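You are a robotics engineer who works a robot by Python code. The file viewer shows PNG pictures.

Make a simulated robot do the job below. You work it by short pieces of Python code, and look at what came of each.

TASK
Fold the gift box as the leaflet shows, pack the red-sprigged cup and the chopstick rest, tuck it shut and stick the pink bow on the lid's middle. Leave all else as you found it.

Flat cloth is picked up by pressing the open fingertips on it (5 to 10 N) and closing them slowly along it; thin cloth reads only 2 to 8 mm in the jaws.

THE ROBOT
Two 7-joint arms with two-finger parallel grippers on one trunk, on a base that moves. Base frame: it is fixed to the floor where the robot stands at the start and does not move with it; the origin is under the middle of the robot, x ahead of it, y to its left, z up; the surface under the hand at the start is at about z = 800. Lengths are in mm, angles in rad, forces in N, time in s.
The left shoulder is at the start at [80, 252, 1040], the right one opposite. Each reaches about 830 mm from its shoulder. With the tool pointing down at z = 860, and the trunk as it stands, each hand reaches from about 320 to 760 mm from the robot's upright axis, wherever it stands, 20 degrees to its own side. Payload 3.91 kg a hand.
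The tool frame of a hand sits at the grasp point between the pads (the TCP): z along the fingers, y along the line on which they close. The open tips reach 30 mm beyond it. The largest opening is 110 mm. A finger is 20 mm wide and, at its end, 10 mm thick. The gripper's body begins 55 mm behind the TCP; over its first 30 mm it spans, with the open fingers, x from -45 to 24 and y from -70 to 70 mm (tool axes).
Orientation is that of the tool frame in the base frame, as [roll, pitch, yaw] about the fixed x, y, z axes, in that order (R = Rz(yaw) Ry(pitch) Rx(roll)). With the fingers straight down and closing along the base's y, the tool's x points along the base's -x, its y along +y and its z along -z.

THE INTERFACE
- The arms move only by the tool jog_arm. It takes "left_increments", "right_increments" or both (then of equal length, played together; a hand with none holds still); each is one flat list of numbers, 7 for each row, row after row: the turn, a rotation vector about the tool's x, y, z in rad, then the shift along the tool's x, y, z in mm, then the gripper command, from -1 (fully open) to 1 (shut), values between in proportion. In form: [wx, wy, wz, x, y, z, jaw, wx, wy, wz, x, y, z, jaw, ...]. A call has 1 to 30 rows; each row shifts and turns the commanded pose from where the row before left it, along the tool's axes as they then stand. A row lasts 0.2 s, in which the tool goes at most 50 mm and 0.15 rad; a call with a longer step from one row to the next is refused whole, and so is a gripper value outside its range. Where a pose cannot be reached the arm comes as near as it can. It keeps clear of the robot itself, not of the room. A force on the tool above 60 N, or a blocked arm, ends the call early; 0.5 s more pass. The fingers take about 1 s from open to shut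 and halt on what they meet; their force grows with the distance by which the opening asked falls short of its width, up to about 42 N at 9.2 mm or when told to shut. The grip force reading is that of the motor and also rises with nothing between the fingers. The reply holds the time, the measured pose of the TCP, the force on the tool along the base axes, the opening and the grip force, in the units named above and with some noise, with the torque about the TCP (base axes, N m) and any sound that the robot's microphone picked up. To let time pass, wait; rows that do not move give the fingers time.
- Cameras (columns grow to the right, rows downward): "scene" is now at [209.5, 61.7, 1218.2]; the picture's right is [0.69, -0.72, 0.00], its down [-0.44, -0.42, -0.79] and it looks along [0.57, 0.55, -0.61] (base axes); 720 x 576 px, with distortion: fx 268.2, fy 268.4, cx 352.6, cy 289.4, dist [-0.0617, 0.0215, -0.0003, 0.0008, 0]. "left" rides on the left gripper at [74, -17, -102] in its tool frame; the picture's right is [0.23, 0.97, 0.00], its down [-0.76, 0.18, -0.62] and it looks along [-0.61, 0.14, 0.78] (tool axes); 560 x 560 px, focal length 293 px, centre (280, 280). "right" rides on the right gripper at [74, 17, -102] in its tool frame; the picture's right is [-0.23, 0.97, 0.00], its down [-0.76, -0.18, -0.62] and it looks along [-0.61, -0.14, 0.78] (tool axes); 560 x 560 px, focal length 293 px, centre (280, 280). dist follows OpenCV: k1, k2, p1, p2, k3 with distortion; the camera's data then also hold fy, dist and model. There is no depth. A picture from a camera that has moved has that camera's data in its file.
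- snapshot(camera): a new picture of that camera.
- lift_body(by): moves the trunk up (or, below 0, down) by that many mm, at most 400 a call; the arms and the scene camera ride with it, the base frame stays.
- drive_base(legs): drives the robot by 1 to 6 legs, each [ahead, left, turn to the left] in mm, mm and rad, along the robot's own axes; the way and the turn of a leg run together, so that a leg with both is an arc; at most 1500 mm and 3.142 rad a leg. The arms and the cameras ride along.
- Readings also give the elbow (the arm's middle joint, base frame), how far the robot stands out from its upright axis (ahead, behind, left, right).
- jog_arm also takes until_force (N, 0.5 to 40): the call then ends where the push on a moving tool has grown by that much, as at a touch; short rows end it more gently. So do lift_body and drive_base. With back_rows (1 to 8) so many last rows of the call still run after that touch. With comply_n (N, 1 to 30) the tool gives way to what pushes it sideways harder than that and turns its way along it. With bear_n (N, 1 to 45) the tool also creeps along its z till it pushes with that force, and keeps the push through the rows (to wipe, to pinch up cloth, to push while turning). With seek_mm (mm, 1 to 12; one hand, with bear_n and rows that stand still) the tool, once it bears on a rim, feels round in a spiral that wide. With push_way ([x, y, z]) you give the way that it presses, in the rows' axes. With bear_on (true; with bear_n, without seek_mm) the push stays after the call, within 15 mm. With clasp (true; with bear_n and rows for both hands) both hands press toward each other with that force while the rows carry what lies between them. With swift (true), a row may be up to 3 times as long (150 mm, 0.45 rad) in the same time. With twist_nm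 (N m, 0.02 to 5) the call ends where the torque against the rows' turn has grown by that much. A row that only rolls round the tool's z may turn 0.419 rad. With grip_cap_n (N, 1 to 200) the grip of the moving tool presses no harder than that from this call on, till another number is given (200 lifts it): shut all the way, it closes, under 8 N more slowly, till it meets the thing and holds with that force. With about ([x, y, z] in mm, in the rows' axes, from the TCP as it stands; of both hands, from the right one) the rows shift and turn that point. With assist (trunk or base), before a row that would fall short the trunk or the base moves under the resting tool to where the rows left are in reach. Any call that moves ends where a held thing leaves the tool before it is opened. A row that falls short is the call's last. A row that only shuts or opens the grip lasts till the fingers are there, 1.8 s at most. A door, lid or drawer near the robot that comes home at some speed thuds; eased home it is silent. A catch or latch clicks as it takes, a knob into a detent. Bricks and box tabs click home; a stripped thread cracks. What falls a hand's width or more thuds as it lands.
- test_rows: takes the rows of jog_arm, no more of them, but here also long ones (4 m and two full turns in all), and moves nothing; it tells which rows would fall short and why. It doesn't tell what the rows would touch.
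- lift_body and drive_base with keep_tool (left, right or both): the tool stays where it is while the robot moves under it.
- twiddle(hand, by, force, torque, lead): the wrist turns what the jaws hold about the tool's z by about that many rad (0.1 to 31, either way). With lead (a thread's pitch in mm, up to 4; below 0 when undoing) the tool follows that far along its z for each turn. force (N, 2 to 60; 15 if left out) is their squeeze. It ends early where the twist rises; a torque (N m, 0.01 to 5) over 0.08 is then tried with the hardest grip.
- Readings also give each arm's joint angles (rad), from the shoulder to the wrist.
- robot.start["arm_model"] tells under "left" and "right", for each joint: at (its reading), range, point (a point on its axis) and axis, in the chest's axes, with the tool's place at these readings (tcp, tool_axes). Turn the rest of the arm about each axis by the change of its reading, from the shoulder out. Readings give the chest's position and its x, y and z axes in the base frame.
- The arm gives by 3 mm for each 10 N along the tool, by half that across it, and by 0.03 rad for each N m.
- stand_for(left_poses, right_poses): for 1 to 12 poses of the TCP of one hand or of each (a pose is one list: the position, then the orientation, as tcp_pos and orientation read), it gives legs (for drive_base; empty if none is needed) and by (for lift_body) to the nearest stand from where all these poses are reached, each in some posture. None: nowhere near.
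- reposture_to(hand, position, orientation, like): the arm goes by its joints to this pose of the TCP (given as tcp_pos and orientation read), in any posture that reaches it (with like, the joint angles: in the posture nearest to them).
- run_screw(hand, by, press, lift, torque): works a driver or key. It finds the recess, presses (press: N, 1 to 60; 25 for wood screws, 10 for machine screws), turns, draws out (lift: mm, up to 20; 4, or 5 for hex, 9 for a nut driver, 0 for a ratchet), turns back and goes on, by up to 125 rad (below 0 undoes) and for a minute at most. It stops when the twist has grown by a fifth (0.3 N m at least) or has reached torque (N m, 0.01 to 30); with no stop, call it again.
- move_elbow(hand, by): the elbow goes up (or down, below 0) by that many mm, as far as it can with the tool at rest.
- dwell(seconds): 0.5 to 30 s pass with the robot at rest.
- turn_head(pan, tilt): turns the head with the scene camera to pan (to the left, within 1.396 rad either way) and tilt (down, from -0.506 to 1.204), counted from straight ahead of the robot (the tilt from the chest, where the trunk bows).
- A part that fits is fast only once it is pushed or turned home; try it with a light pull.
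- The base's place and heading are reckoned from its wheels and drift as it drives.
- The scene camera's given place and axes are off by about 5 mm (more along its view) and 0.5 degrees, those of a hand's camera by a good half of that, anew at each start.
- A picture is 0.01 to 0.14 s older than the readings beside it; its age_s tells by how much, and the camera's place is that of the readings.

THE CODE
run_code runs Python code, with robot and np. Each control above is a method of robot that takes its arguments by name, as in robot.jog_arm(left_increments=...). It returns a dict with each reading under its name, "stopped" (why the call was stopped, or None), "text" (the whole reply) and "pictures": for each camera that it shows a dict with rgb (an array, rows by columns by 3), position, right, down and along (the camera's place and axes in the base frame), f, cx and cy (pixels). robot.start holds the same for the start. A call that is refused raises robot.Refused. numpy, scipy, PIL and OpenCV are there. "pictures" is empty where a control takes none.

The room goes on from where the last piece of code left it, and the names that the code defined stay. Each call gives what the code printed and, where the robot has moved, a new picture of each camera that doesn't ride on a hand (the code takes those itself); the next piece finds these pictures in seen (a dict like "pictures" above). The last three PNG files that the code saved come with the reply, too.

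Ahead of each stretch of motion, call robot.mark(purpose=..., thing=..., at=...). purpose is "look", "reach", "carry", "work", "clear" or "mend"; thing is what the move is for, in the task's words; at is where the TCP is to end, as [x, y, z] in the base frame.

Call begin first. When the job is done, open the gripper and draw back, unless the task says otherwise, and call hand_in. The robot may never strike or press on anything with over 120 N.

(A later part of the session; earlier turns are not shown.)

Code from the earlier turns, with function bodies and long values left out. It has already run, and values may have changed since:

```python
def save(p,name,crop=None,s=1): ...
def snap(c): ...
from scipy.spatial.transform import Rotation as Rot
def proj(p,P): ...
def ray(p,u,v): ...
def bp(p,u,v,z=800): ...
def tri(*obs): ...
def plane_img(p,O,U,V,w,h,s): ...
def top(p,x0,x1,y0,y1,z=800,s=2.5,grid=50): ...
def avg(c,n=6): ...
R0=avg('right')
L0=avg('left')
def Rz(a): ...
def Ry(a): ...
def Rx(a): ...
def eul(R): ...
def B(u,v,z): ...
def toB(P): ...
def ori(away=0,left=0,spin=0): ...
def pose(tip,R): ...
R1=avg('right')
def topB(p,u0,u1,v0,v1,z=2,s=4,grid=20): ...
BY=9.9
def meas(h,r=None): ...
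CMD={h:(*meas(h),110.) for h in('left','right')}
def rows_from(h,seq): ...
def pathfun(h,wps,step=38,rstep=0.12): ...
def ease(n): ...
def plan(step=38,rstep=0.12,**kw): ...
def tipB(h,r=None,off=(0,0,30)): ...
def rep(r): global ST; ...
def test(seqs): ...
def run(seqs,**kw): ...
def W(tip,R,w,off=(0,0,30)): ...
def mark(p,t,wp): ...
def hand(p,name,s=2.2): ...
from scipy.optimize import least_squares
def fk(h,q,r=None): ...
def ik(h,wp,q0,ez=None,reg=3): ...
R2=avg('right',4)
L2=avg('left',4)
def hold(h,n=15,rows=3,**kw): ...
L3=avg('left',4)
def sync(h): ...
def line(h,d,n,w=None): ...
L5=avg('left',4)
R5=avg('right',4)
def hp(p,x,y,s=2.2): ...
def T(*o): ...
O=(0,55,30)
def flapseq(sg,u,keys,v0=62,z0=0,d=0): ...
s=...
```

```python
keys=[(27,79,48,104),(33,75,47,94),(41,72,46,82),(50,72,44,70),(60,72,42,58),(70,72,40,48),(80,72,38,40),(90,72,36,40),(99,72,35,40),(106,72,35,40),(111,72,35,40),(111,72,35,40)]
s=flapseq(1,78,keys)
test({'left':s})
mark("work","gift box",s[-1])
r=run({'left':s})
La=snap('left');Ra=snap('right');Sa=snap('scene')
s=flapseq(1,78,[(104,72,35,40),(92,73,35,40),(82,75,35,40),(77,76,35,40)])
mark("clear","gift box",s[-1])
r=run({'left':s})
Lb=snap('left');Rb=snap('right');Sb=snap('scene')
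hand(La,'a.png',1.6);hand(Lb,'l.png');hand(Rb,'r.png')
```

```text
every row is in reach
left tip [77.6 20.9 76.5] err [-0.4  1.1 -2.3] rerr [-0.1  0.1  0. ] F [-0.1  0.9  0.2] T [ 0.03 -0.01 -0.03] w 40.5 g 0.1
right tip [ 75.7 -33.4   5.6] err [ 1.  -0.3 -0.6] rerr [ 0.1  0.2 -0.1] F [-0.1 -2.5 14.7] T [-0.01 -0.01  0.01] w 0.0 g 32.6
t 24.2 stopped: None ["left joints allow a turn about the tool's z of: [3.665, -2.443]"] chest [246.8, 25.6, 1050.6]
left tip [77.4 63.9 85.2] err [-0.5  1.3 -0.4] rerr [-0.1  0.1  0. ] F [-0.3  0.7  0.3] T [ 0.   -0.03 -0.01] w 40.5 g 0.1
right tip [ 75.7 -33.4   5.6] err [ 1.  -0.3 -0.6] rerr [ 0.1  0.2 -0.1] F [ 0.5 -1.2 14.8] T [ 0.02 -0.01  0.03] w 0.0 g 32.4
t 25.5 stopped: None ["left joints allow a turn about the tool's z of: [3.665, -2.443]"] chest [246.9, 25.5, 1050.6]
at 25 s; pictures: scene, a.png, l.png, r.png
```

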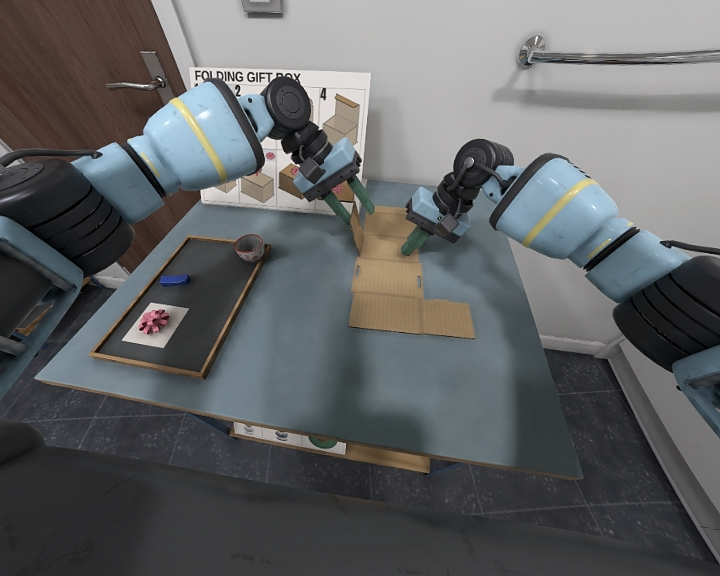

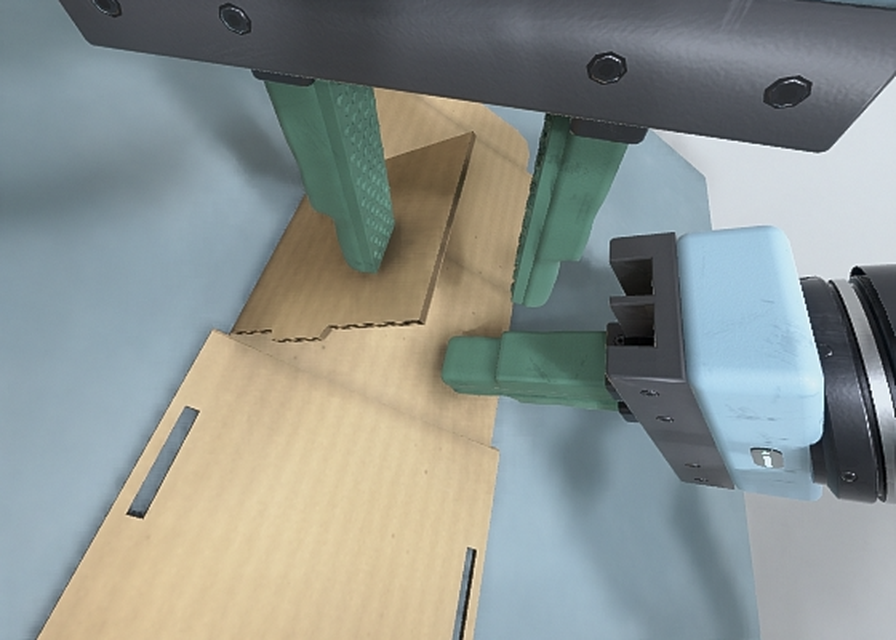

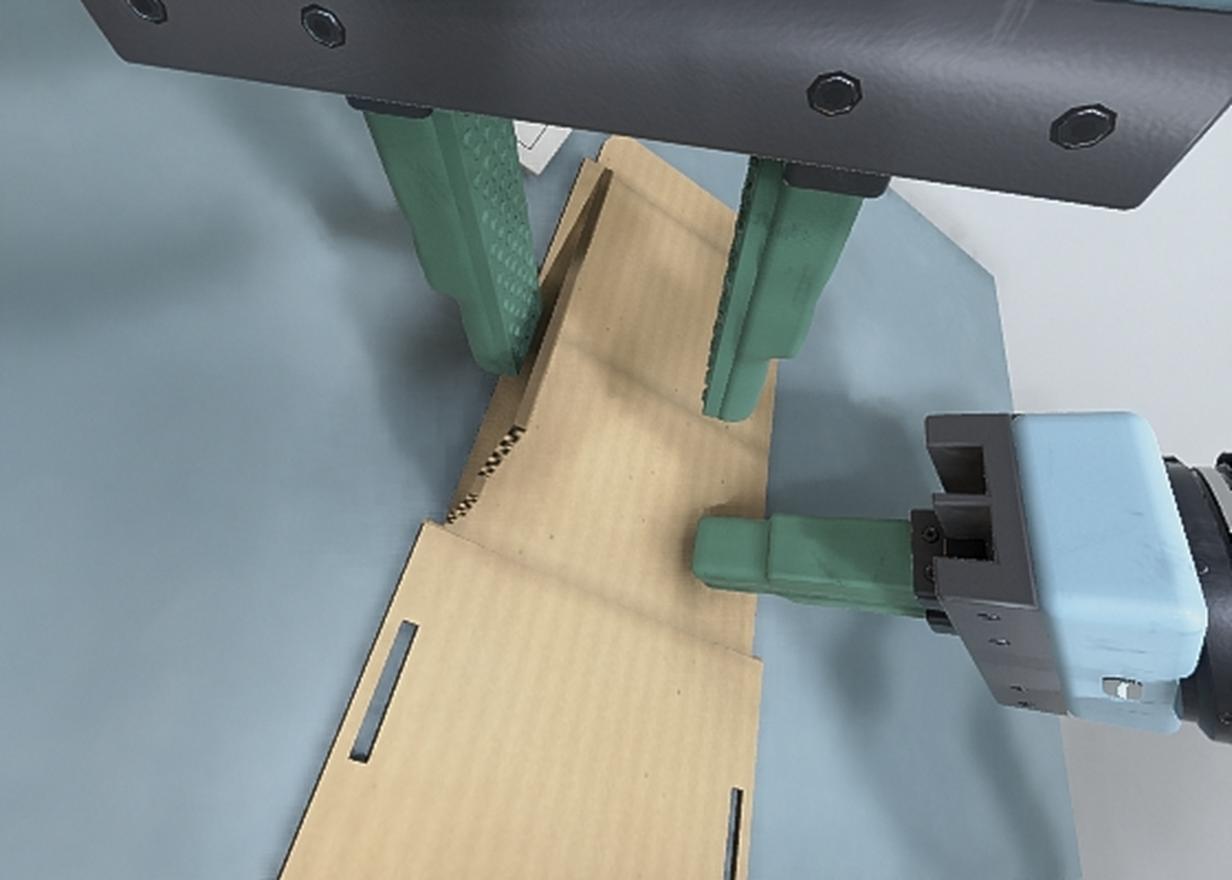

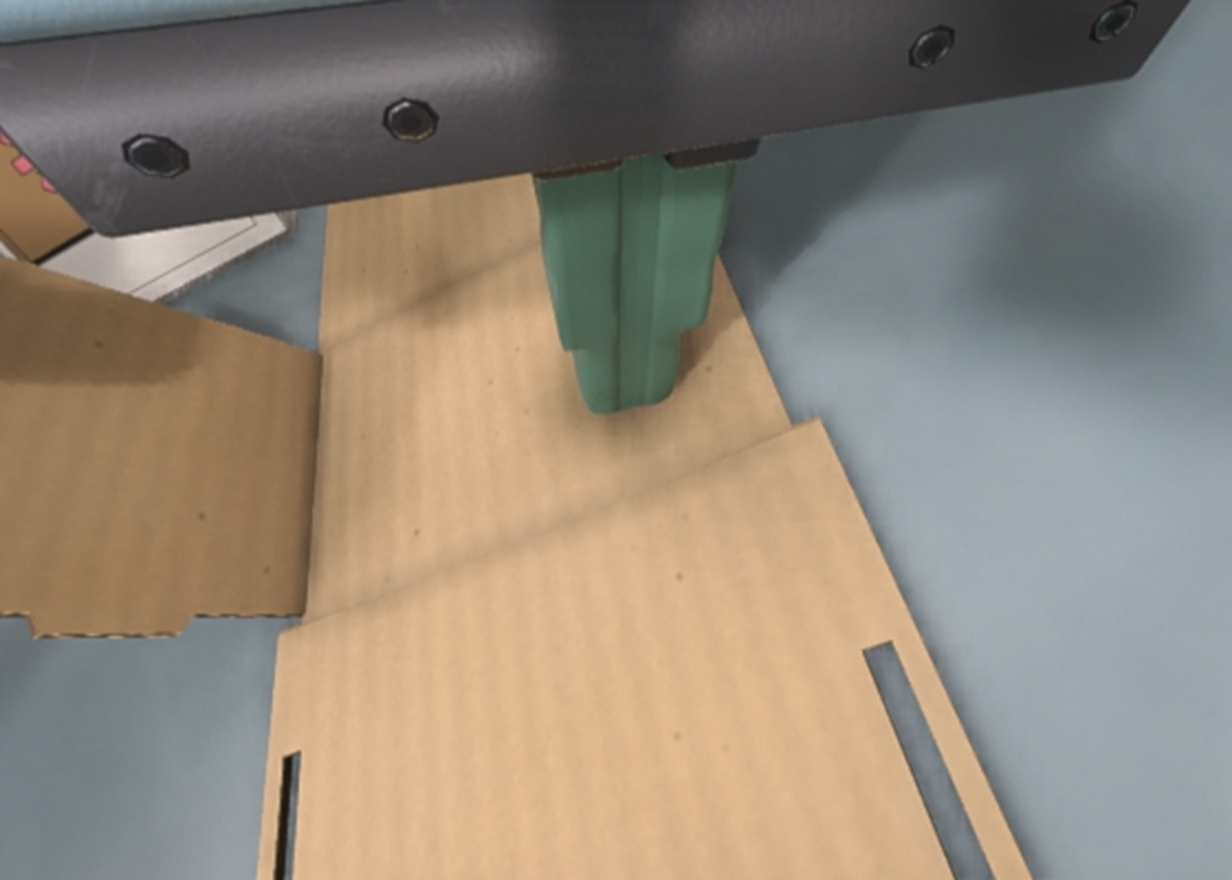

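```python
def hit(o,ax,val):
    p,u,v=o;d=ray(p,u,v)@Rz(BY);c=toB(p['position']);return c+d*(val-c[ax])/d[ax]
for o,uu in((hp(Lb,521,427),51.5),(hp(Lb,609,171),126),(hp(La,423,322,1.6),51.5),(hp(La,474,133,1.6),126)):
    X=hit(o,0,uu);print(X,np.degrees(np.arctan2(X[2]-1,X[1]-62)),np.hypot(X[2]-1,X[1]-62))
# bundle: static points on the top face of the blank
obs={'baseBL':[('l',L2,740,576),('l',L3,762,532),('l',L5,609,554),('l',Lb,425,520),('r',R2,304,634),('r',R5,279,631),('r',R1,517,313)],
'baseBR':[('l',L2,1167,685),('l',L5,1063,699),('l',Lb,763,660),('r',R2,827,431),('r',R5,819,417),('r',R1,757,265)],
'slotLfi':[('l',L2,764,668),('l',L3,803,683),('l',L5,621,670),('l',Lb,418,623),('r',R2,330,748),('r',R5,301,751),('r',R1,543,348)],
'slotRfo':[('l',L2,1192,834),('l',Lb,743,789),('r',R2,895,644),('r',R5,891,641),('r',R1,776,321)],
'slotLni':[('l',L2,755,792),('l',L5,590,831),('l',Lb,366,763),('r',R1,553,399)],
'flapTop':[('l',L2,773,386),('l',L3,804,260),('l',L5,678,332),('r',R2,336,368),('r',R5,320,356),('r',R1,508,211)],
'baseFL':[('r',R1,549,480)],'baseFR':[('r',R1,827,414)],'wallFL':[('r',R1,597,671)],'flapRn':[('r',R1,1081,529)],'flapRf':[('r',R1,984,380)],'slotRno':[('r',R1,797,370)]}
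def corr(p,x):
    q=dict(p);M=np.array([p['right'],p['down'],p['along']]).T
    q['position']=p['position']+M@x[:3];M=M@Rot.from_rotvec(x[3:6]/1000).as_matrix()
    q['right'],q['down'],q['along']=M.T;return q
names=list(obs)
X0=np.array([hit(hp(*obs[n][0][1:]),2,2)[:2] for n in names])
def toolcam(h):
    s=1 if h=='r' else -1;p=R0 if h=='r' else L0;P,R=meas('right' if h=='r' else 'left',robot.start)
    return dict(position=(p['position']-P)@R,right=p['right']@R,down=p['down']@R,along=p['along']@R,f=p['f'],cx=p['cx'],cy=p['cy'])
TC={h:toolcam(h) for h in 'lr'}
screws={'r':[(156,156),(411,119),(932,46),(1114,21)],'l':[(1084,126),(834,93),(322,26),(147,6)]}
def res(x):
    c={'l':x[:6],'r':x[6:12]};e=[*(x[[0,1,2,6,7,8]]/3*.5),*(x[[3,4,5,9,10,11]]/5*.5),(x[12]-1.9)/.5*.5]
    for i,n in enumerate(names):
        X=B(x[13+2*i],x[14+2*i],x[12])
        for h,p,a,b in obs[n]:
            _,u,v=hp(p,a,b);e+=list(proj(corr(p,c[h]),X)-[u,v])
    sx,sz,y1,y2=x[-4:]
    for h,sg in(('r',1),('l',-1)):
        for (a,b),y in zip(screws[h],(y1,y2,-y2,-y1)):
            _,u,v=hp(None,a,b);e+=list(0.7*(proj(corr(TC[h],c[h]),[sx,sg*y,sz])-[u,v]))
    return e
s=least_squares(res,np.r_[np.zeros(12),2,X0.ravel(),24,-62,55,30],loss='soft_l1')
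print(s.x[:6],s.x[6:12],s.x[12],s.x[-4:],np.std(s.fun))
for i,n in enumerate(names):print(n,s.x[13+2*i:15+2*i])
CAL={'left':s.x[:6],'right':s.x[6:12]}
for h,H_ in(('l','left'),('r','right')):
    for P in([10,55,30],[-10,55,30],[10,-55,30],[-10,-55,30]):
        u,v=proj(corr(TC[h],CAL[H_]),P);print(h,P,round((559.5-u)*2.2),round((399.5-v)*2.2))
```

```text
[51.5   83.724 94.421] 76.90947111882987 95.91371442668813
[126.    82.86  91.16] 76.9732403293654 92.54197763971402
[51.5   30.813 92.758] 108.77232622134417 96.91285695874306
[126.     29.507  88.263] 110.4228627833371 93.11645691169063
[ 0.546  0.024 -2.05   7.12   0.975  8.674] [ 0.32   0.275  0.647 -2.099 -0.308 -0.017] 2.5072047200756113 [ 28.36  -70.748  41.904  22.997] 0.7911931659290862
baseBL [47.944 69.303]
baseBR [ 47.569 -69.236]
slotLfi [22.376 59.687]
slotRfo [  9.204 -64.945]
slotLni [-8.72  60.025]
flapTop [124.097  63.356]
baseFL [-46.668  68.243]
baseFR [-46.381 -68.411]
wallFL [-123.789   63.038]
flapRn [-121.759 -151.924]
flapRf [ -47.842 -153.059]
slotRno [-20.5   -64.049]
l [10, 55, 30] 392 351
l [-10, 55, 30] 426 285
l [10, -55, 30] 866 447
l [-10, -55, 30] 865 367
r [10, 55, 30] 372 467
r [-10, 55, 30] 373 385
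r [10, -55, 30] 851 364
r [-10, -55, 30] 816 297
at 25 s; pictures: none, as the robot has not moved
```

```python
def cam(h,n=3):
    p=avg(h,n);return corr(p,CAL[h]) if h in CAL else p
LH=W((-8,38,13),ori(0,35),0)
mark("reach","gift box",W((-8,38,7),ori(0,35),0))
sq=plan(left=[W((66,82,84),ori(0,35),44),W((22,78,80),ori(0,35),44),W((-6,45,40),ori(0,35),10),LH],step=30)
test(sq)
r=run(sq)
mark("work","gift box",W((-8,38,7),ori(0,35),0))
r=hold('left',24)
OR=(0,-55,30)
rp=W((-64,-160,7),ori(0,-1.8),110,OR)
sq=plan(right=[W((72,-38,28),ori(0,-25),0),W((10,-95,40),ori(0,-12),70),W((-58,-162,22),ori(0,-3),110,OR),rp],step=32)
test(sq)
mark("reach","gift box",W((-64,-153,0),ori(0,-1.8),110,OR))
r=run(sq);print(tipB('right',off=OR))
R6=cam('right');L6=cam('left');hand(L6,'l.png');hand(R6,'r.png');save(topB(R6,-140,20,-190,10,s=6),'t.png')
```

```text
every row is in reach
left tip [-10.2  37.9   9.3] err [-2.3 -0.1 -3.7] rerr [ 0.1 -0.2  0. ] F [-0.8 -0.1 -0.8] T [0.02 0.01 0.  ] w 0.2 g 32.3
right tip [ 75.8 -33.3   5.6] err [ 1.  -0.3 -0.6] rerr [ 0.3  0.1 -0.2] F [ 0.3 -2.  13.9] T [0.03 0.04 0.03] w 0.0 g 32.8
t 27.2 stopped: None ["left joints allow a turn about the tool's z of: [3.84, -2.618]"] chest [248.0, 25.3, 1052.4]
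left tip [-9.1 39.2  5.5] err [-1.4  1.4 -7.7] rerr [-0.5 -0.7 -0.1] F [ 0.7  2.3 17.2] T [-0.09  0.04 -0.02] w 0.2 g 32.1
right tip [ 75.7 -33.4   5.6] err [ 0.9 -0.3 -0.6] rerr [ 0.2  0.1 -0.2] F [ 2.  -2.8 14.7] T [-0.01 -0.05  0.  ] w 0.0 g 32.9
t 28.1 stopped: None ['left_mean force: [-1.31, 1.42, 9.38]', 'right_mean force: [1.47, -2.14, 13.62]', "left joints allow a turn about the tool's z of: [3.84, -2.618]"] chest [245.7, 24.1, 1052.2]
every row is in reach
left tip [-9.7 37.5  5.5] err [-0.6 -1.6 -0.1] rerr [-0.3  0.1 -0.1] F [-3.1  2.8 23.2] T [-0.11  0.11 -0.03] w 0.2 g 32.3
right tip [ -65.2 -104.5    1.4] err [-1.   0.8 -7.3] rerr [-0.4  0.4 -0.2] F [ 1.  -1.4  2.6] T [-0.1  -0.03  0.05] w 110.0 g 0.3
t 29.9 stopped: None ["right joints allow a turn about the tool's z of: [5.061, -1.047]"] chest [245.2, 25.7, 1052.4]
[ -65.406 -159.464    0.112]
at 30 s; pictures: scene, l.png, r.png, t.png
```

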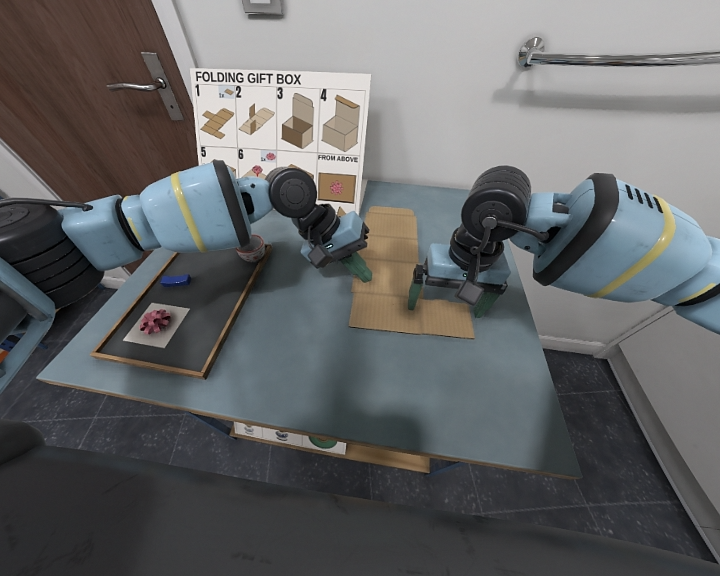

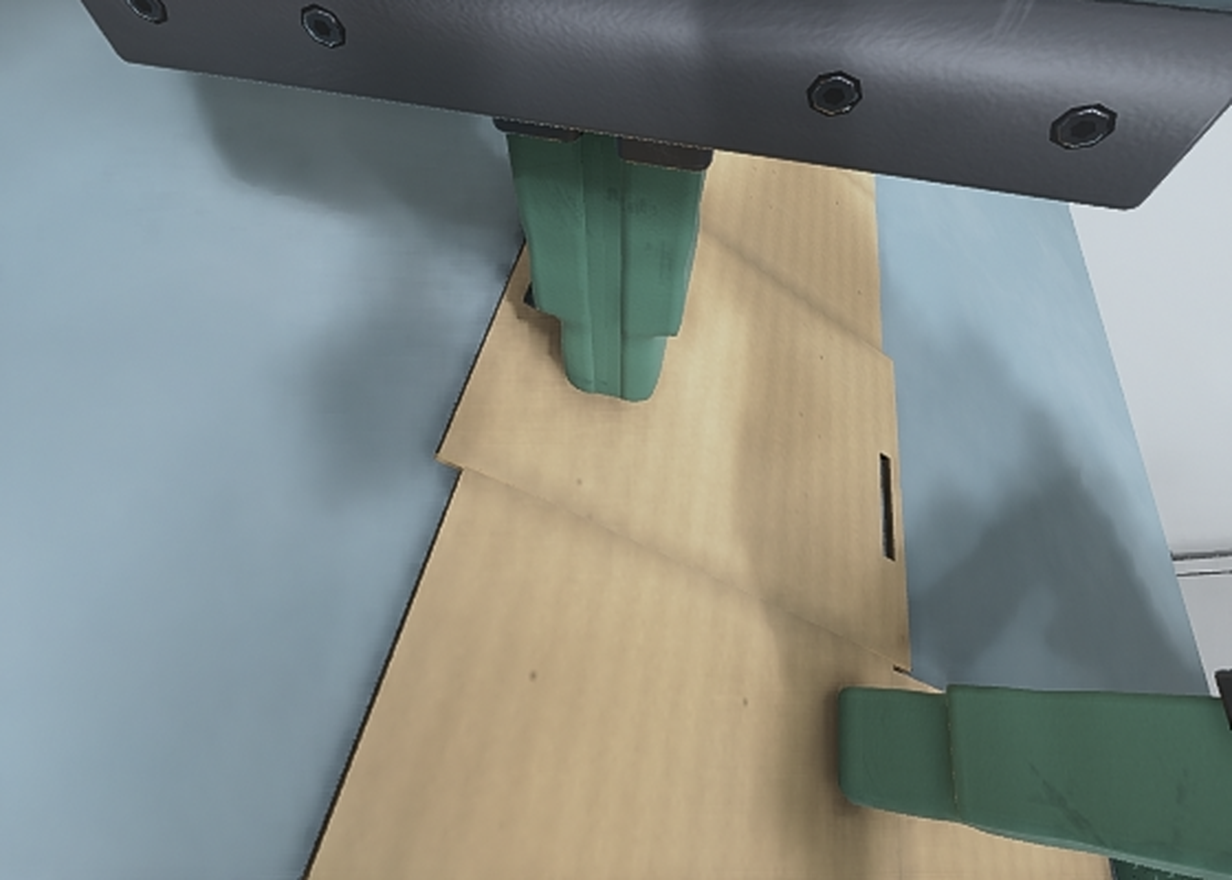

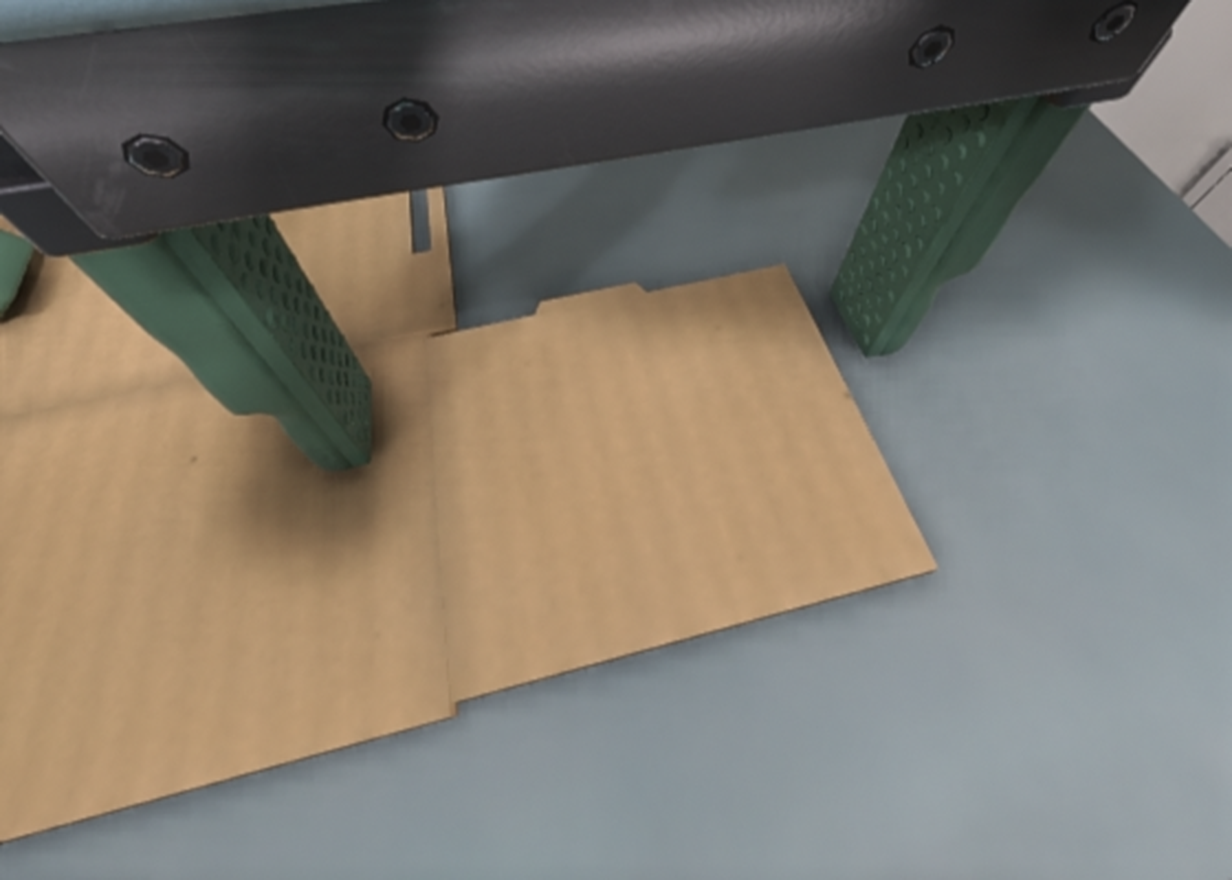

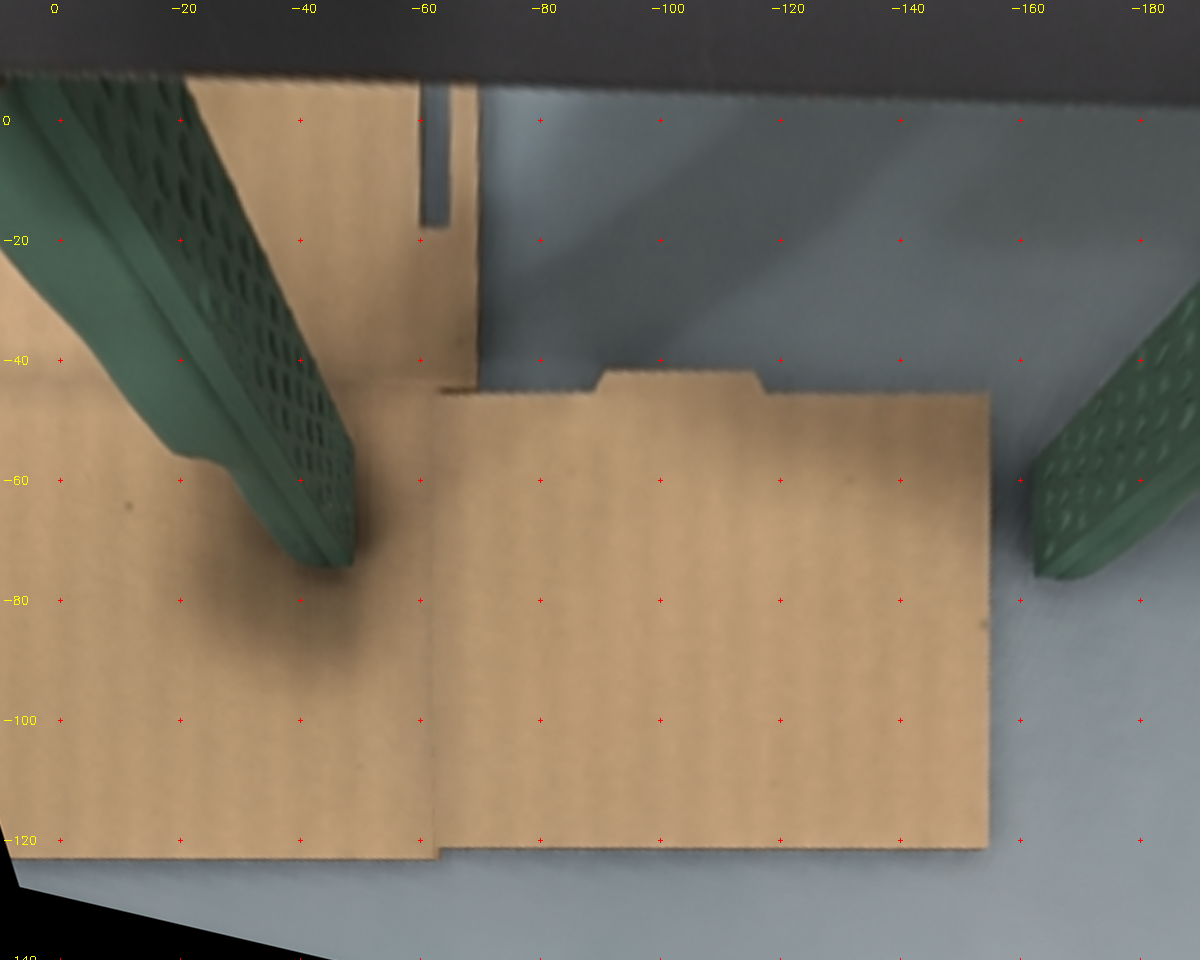

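```python
def setcmd(h,d): 
    P,R=meas(h);CMD[h]=(P+Rz(BY)@np.array(d,float),R,CMD[h][2])
setcmd('right',(0,0.4,-1))
s=[W((-65,v,-0.7),ori(0,-1.6),110,OR) for v in(-156,-153,-150.5,-148.5)]
mark("work","gift box",s[-1])
r=run({'right':s});print(tipB('right',off=OR))
R7=cam('right');save(R7['rgb'][:400][::-1,::-1].copy(),'r.png',(330,90,450,200),8)
```

```text
left tip [-9.6 37.4  5.5] err [-0.5 -1.7  0. ] rerr [-0.2  0.1 -0.1] F [-3.4  4.9 22.8] T [-0.11  0.1  -0.05] w 0.2 g 32.7
right tip [-64.9 -96.7   1.1] err [ 0.2 -3.2  0.3] rerr [-0.1  0.2 -0.3] F [-0.6 -6.3  3.3] T [-0.3  -0.01  0.04] w 110.0 g 0.9
t 30.9 stopped: None ["right joints allow a turn about the tool's z of: [5.061, -1.047]"] chest [245.0, 25.2, 1052.4]
[ -65.198 -151.725   -0.297]
at 31 s; pictures: scene, r.png
```

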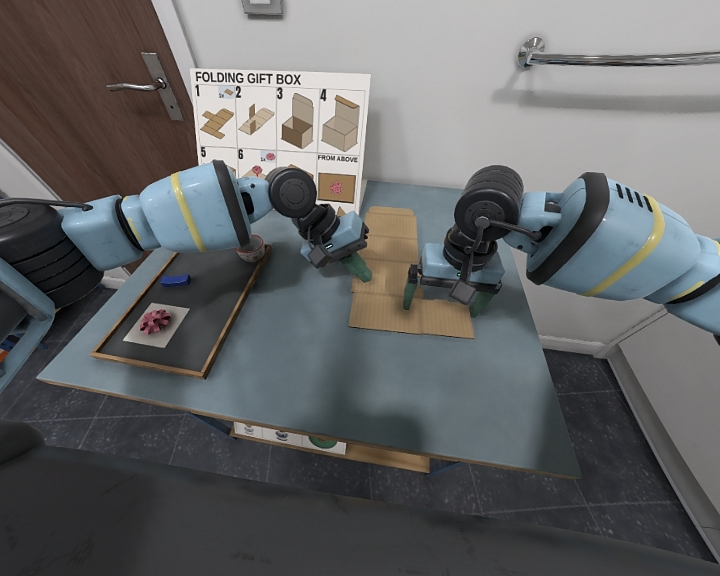

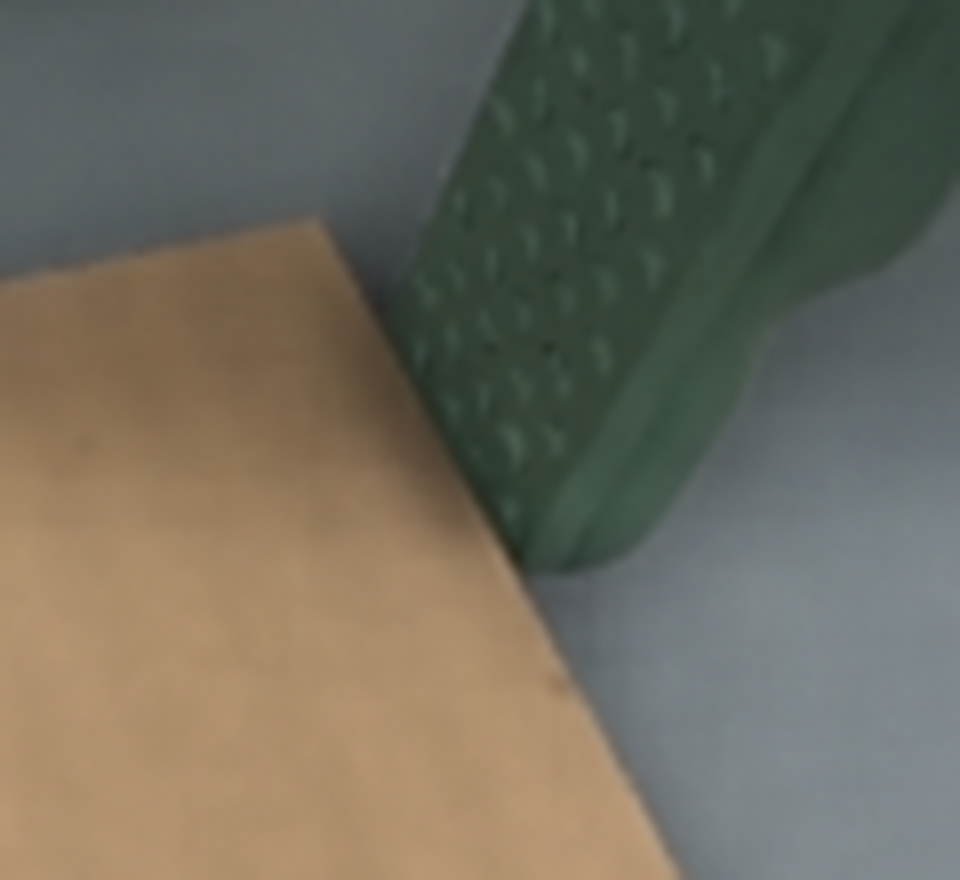

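```python
s=flapseq(-1,-65,[(1,85,5,110),(3.5,84.7,12,110),(6.5,84.4,20,110),(9.5,84,28,110),(12.5,83.6,36,110),(16,83.2,43,110),(19,83,48,110),(22,83,50,110)],v0=62.5)
test({'right':s})
mark("work","gift box",s[-1])
r=run({'right':s});print(tipB('right',off=OR))
R7=cam('right',1);L7=cam('left',1);hand(R7,'r.png');hand(L7,'l.png')
```

```text
every row is in reach
left tip [-8.3 38.8  5.3] err [ 0.8 -0.3 -0.2] rerr [-0.1  0.1  0.1] F [-3.6  3.6 22.8] T [-0.11  0.12 -0.05] w 0.2 g 31.3
right tip [ -67.3 -109.7   74.4] err [-2.3 -5.3  1.5] rerr [-0.8  0.5 -0.4] F [-1.7 -8.8  2.2] T [-0.54  0.03 -0.01] w 110.0 g 0.6
t 33.0 stopped: None ["right joints allow a turn about the tool's z of: [6.283, -0.698]"] chest [245.2, 25.2, 1052.2]
[ -67.898 -145.627   32.766]
at 33 s; pictures: scene, r.png, l.png
```

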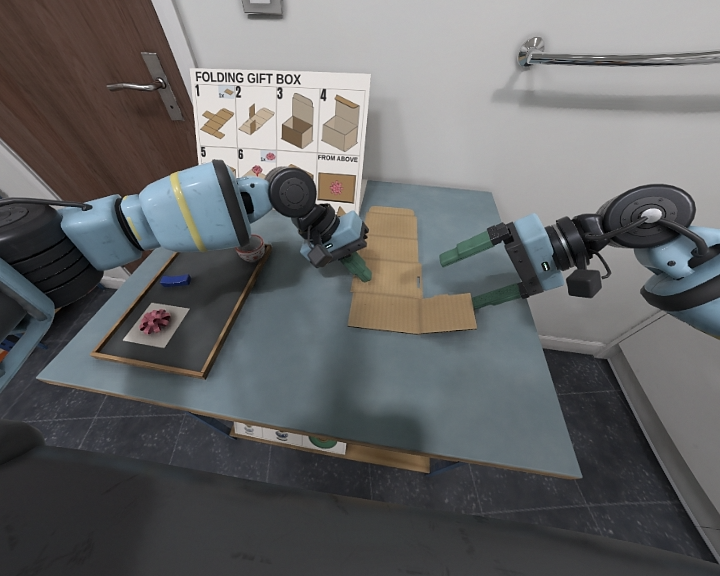

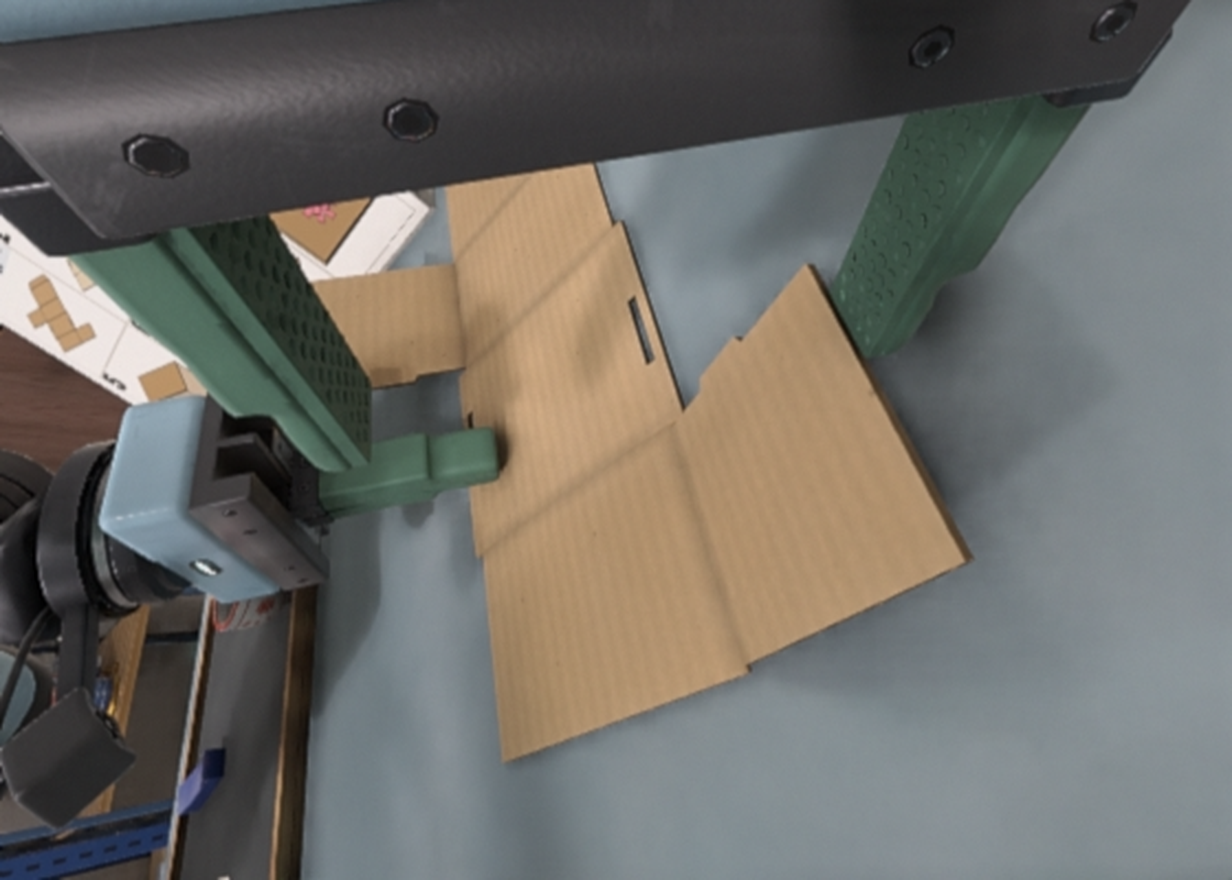

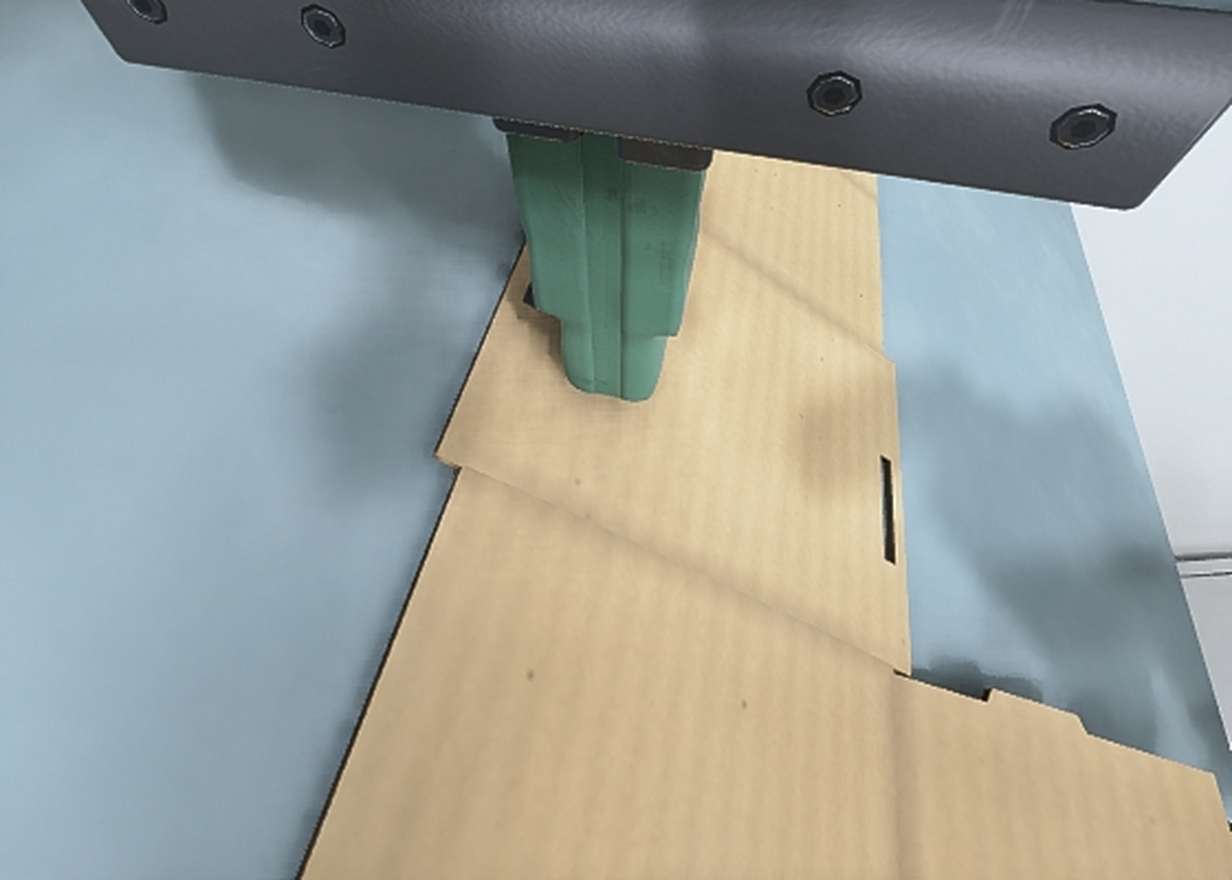

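```python
s=flapseq(-1,-65,[(26,82.5,52,110),(32,82,54,110),(38,81.5,54,110),(44,80.5,53,110),(49,79.5,50,110),(52,79,48,110)],v0=62.5)
test({'right':s})
mark("work","gift box",s[-1])
r=run({'right':s});print(tipB('right',off=OR))
R7=cam('right',1);L7=cam('left',1);hand(R7,'r.png');hand(L7,'l.png')
```

```text
every row is in reach
left tip [-8.2 38.9  5.3] err [ 0.9 -0.4 -0.2] rerr [ 0.1 -0.1  0.1] F [-2.1  6.4 23.4] T [-0.04  0.09 -0.03] w 0.2 g 32.8
right tip [-66.5 -81.3 108.7] err [-1.7 -6.4  6.1] rerr [-1.4  0.2 -0.6] F [ -3.4 -13.6  14.5] T [-1.05  0.3   0.02] w 109.8 g 0.1
t 34.5 stopped: None ["right joints allow a turn about the tool's z of: [6.109, -0.698]"] chest [246.7, 24.4, 1051.7]
[ -67.019 -119.044   68.722]
at 35 s; pictures: scene, r.png, l.png
```

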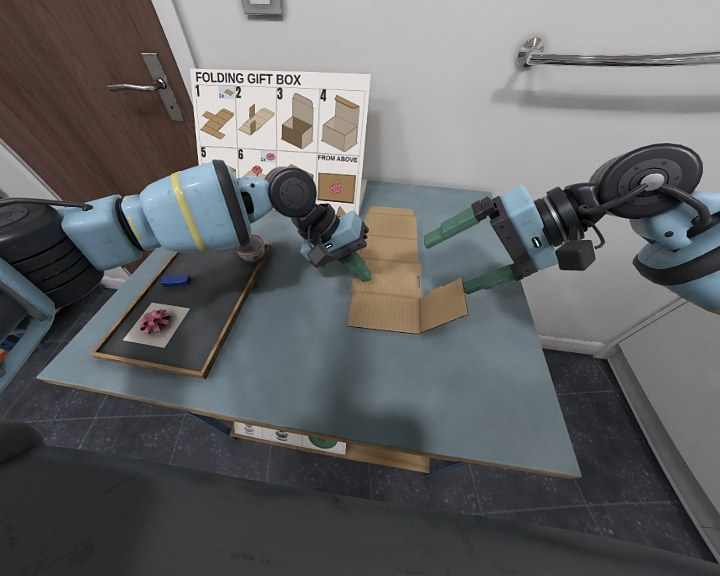

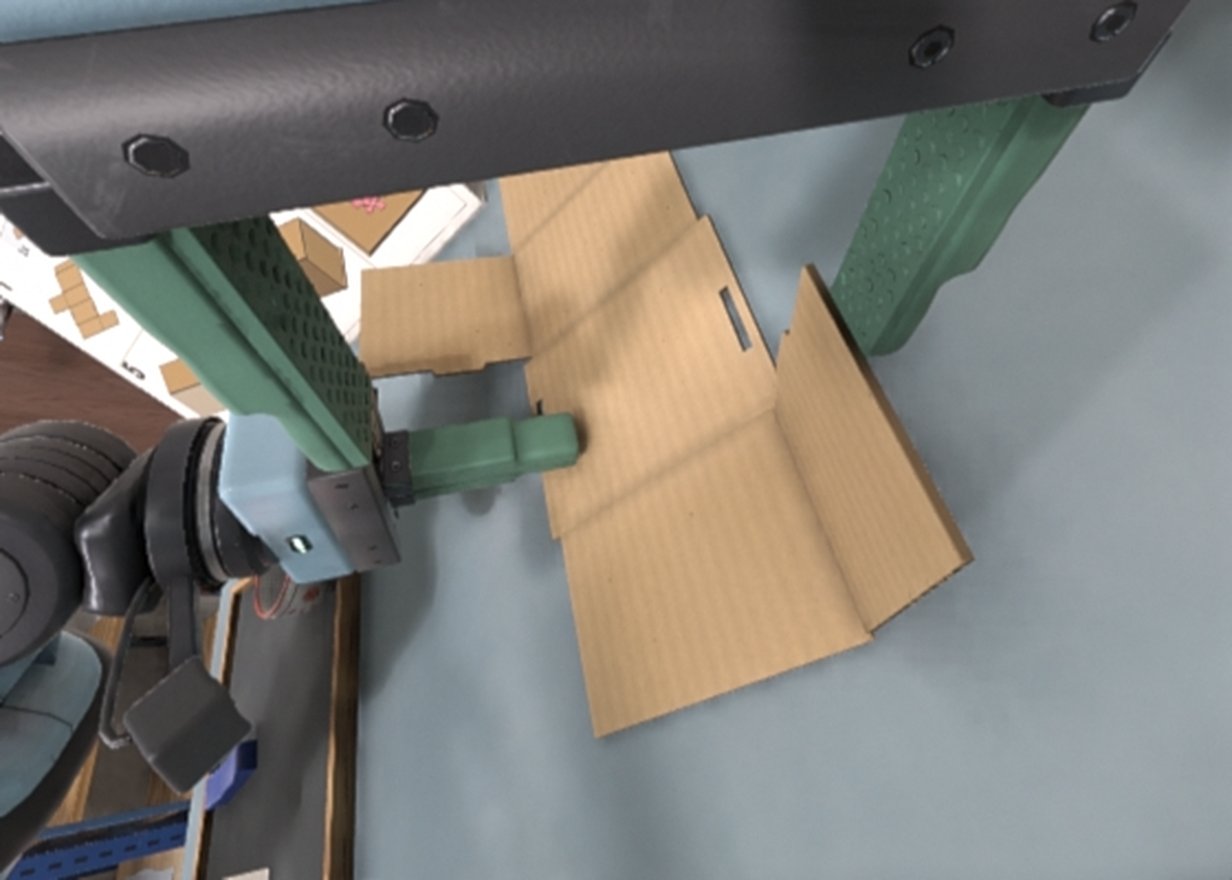

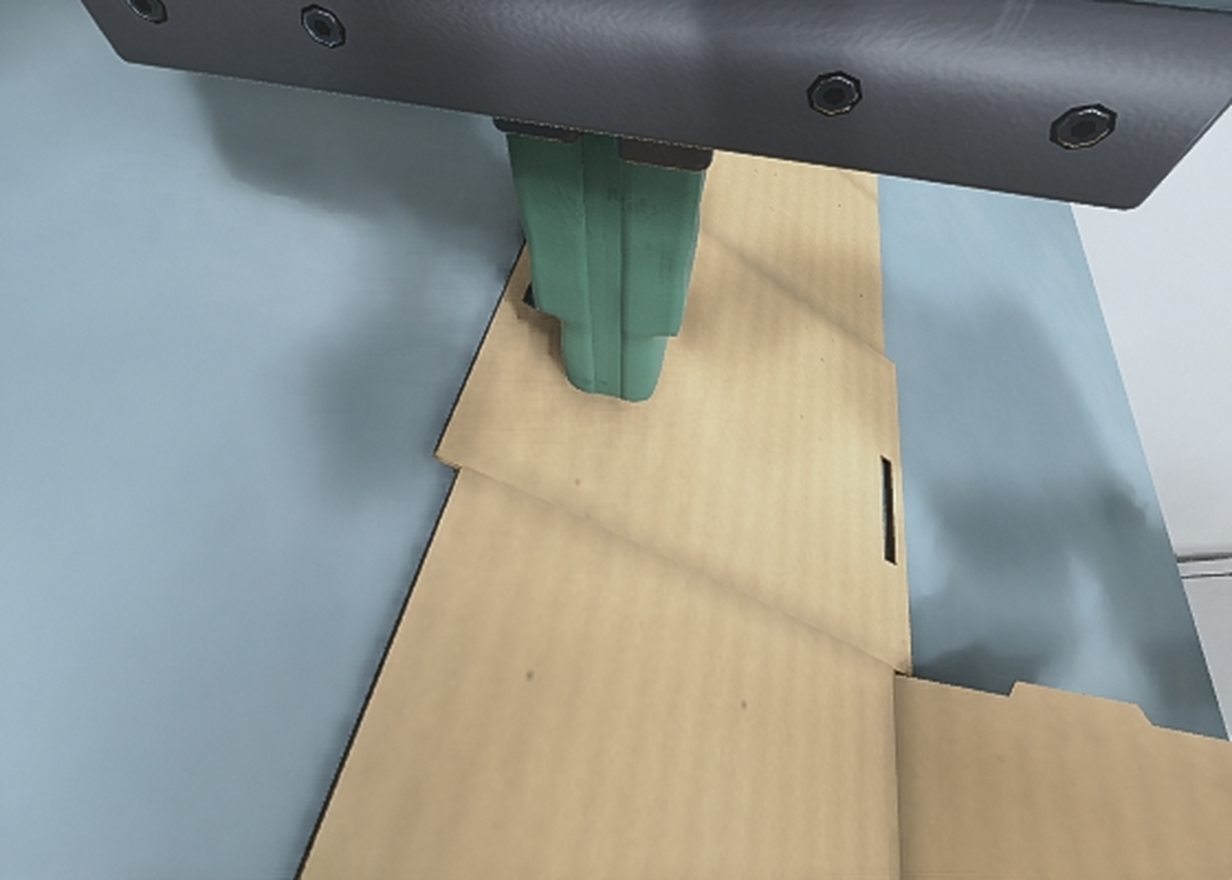

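```python
X=hit(hp(R7,361,268),0,125);print('left flap',X,np.degrees(np.arctan2(X[2]-1,X[1]-62)),np.hypot(X[2]-1,X[1]-62))
s=flapseq(-1,-65,[(53,83,48,110),(54,88,48,110),(52,95,48,110),(46,98,48,110)],v0=62.5)
mark("work","gift box",s[-1])
r=run({'right':s});print(tipB('right',off=OR))
R7=cam('right',1);L7=cam('left',1);hand(R7,'r.png');hand(L7,'l.png')
```

```text
left flap [125.    112.622  74.7  ] 55.51607682066906 89.41083934140181
left tip [-8.  38.9  5.3] err [ 1.1 -0.2 -0.3] rerr [-0.3  0.1 -0. ] F [-3.9  2.8 23.9] T [-0.17  0.09 -0.05] w 0.2 g 32.5
right tip [-63.6 -94.3 110.8] err [ 1.4 -0.5 -0.6] rerr [ 0.2  0.2 -0. ] F [-0.2 -0.4  0.5] T [0.02 0.01 0.02] w 109.7 g 0.1
t 36.6 stopped: None ["right joints allow a turn about the tool's z of: [6.109, -0.698]"] chest [246.7, 25.8, 1051.9]
[ -63.802 -130.944   69.813]
at 37 s; pictures: scene, r.png, l.png
```

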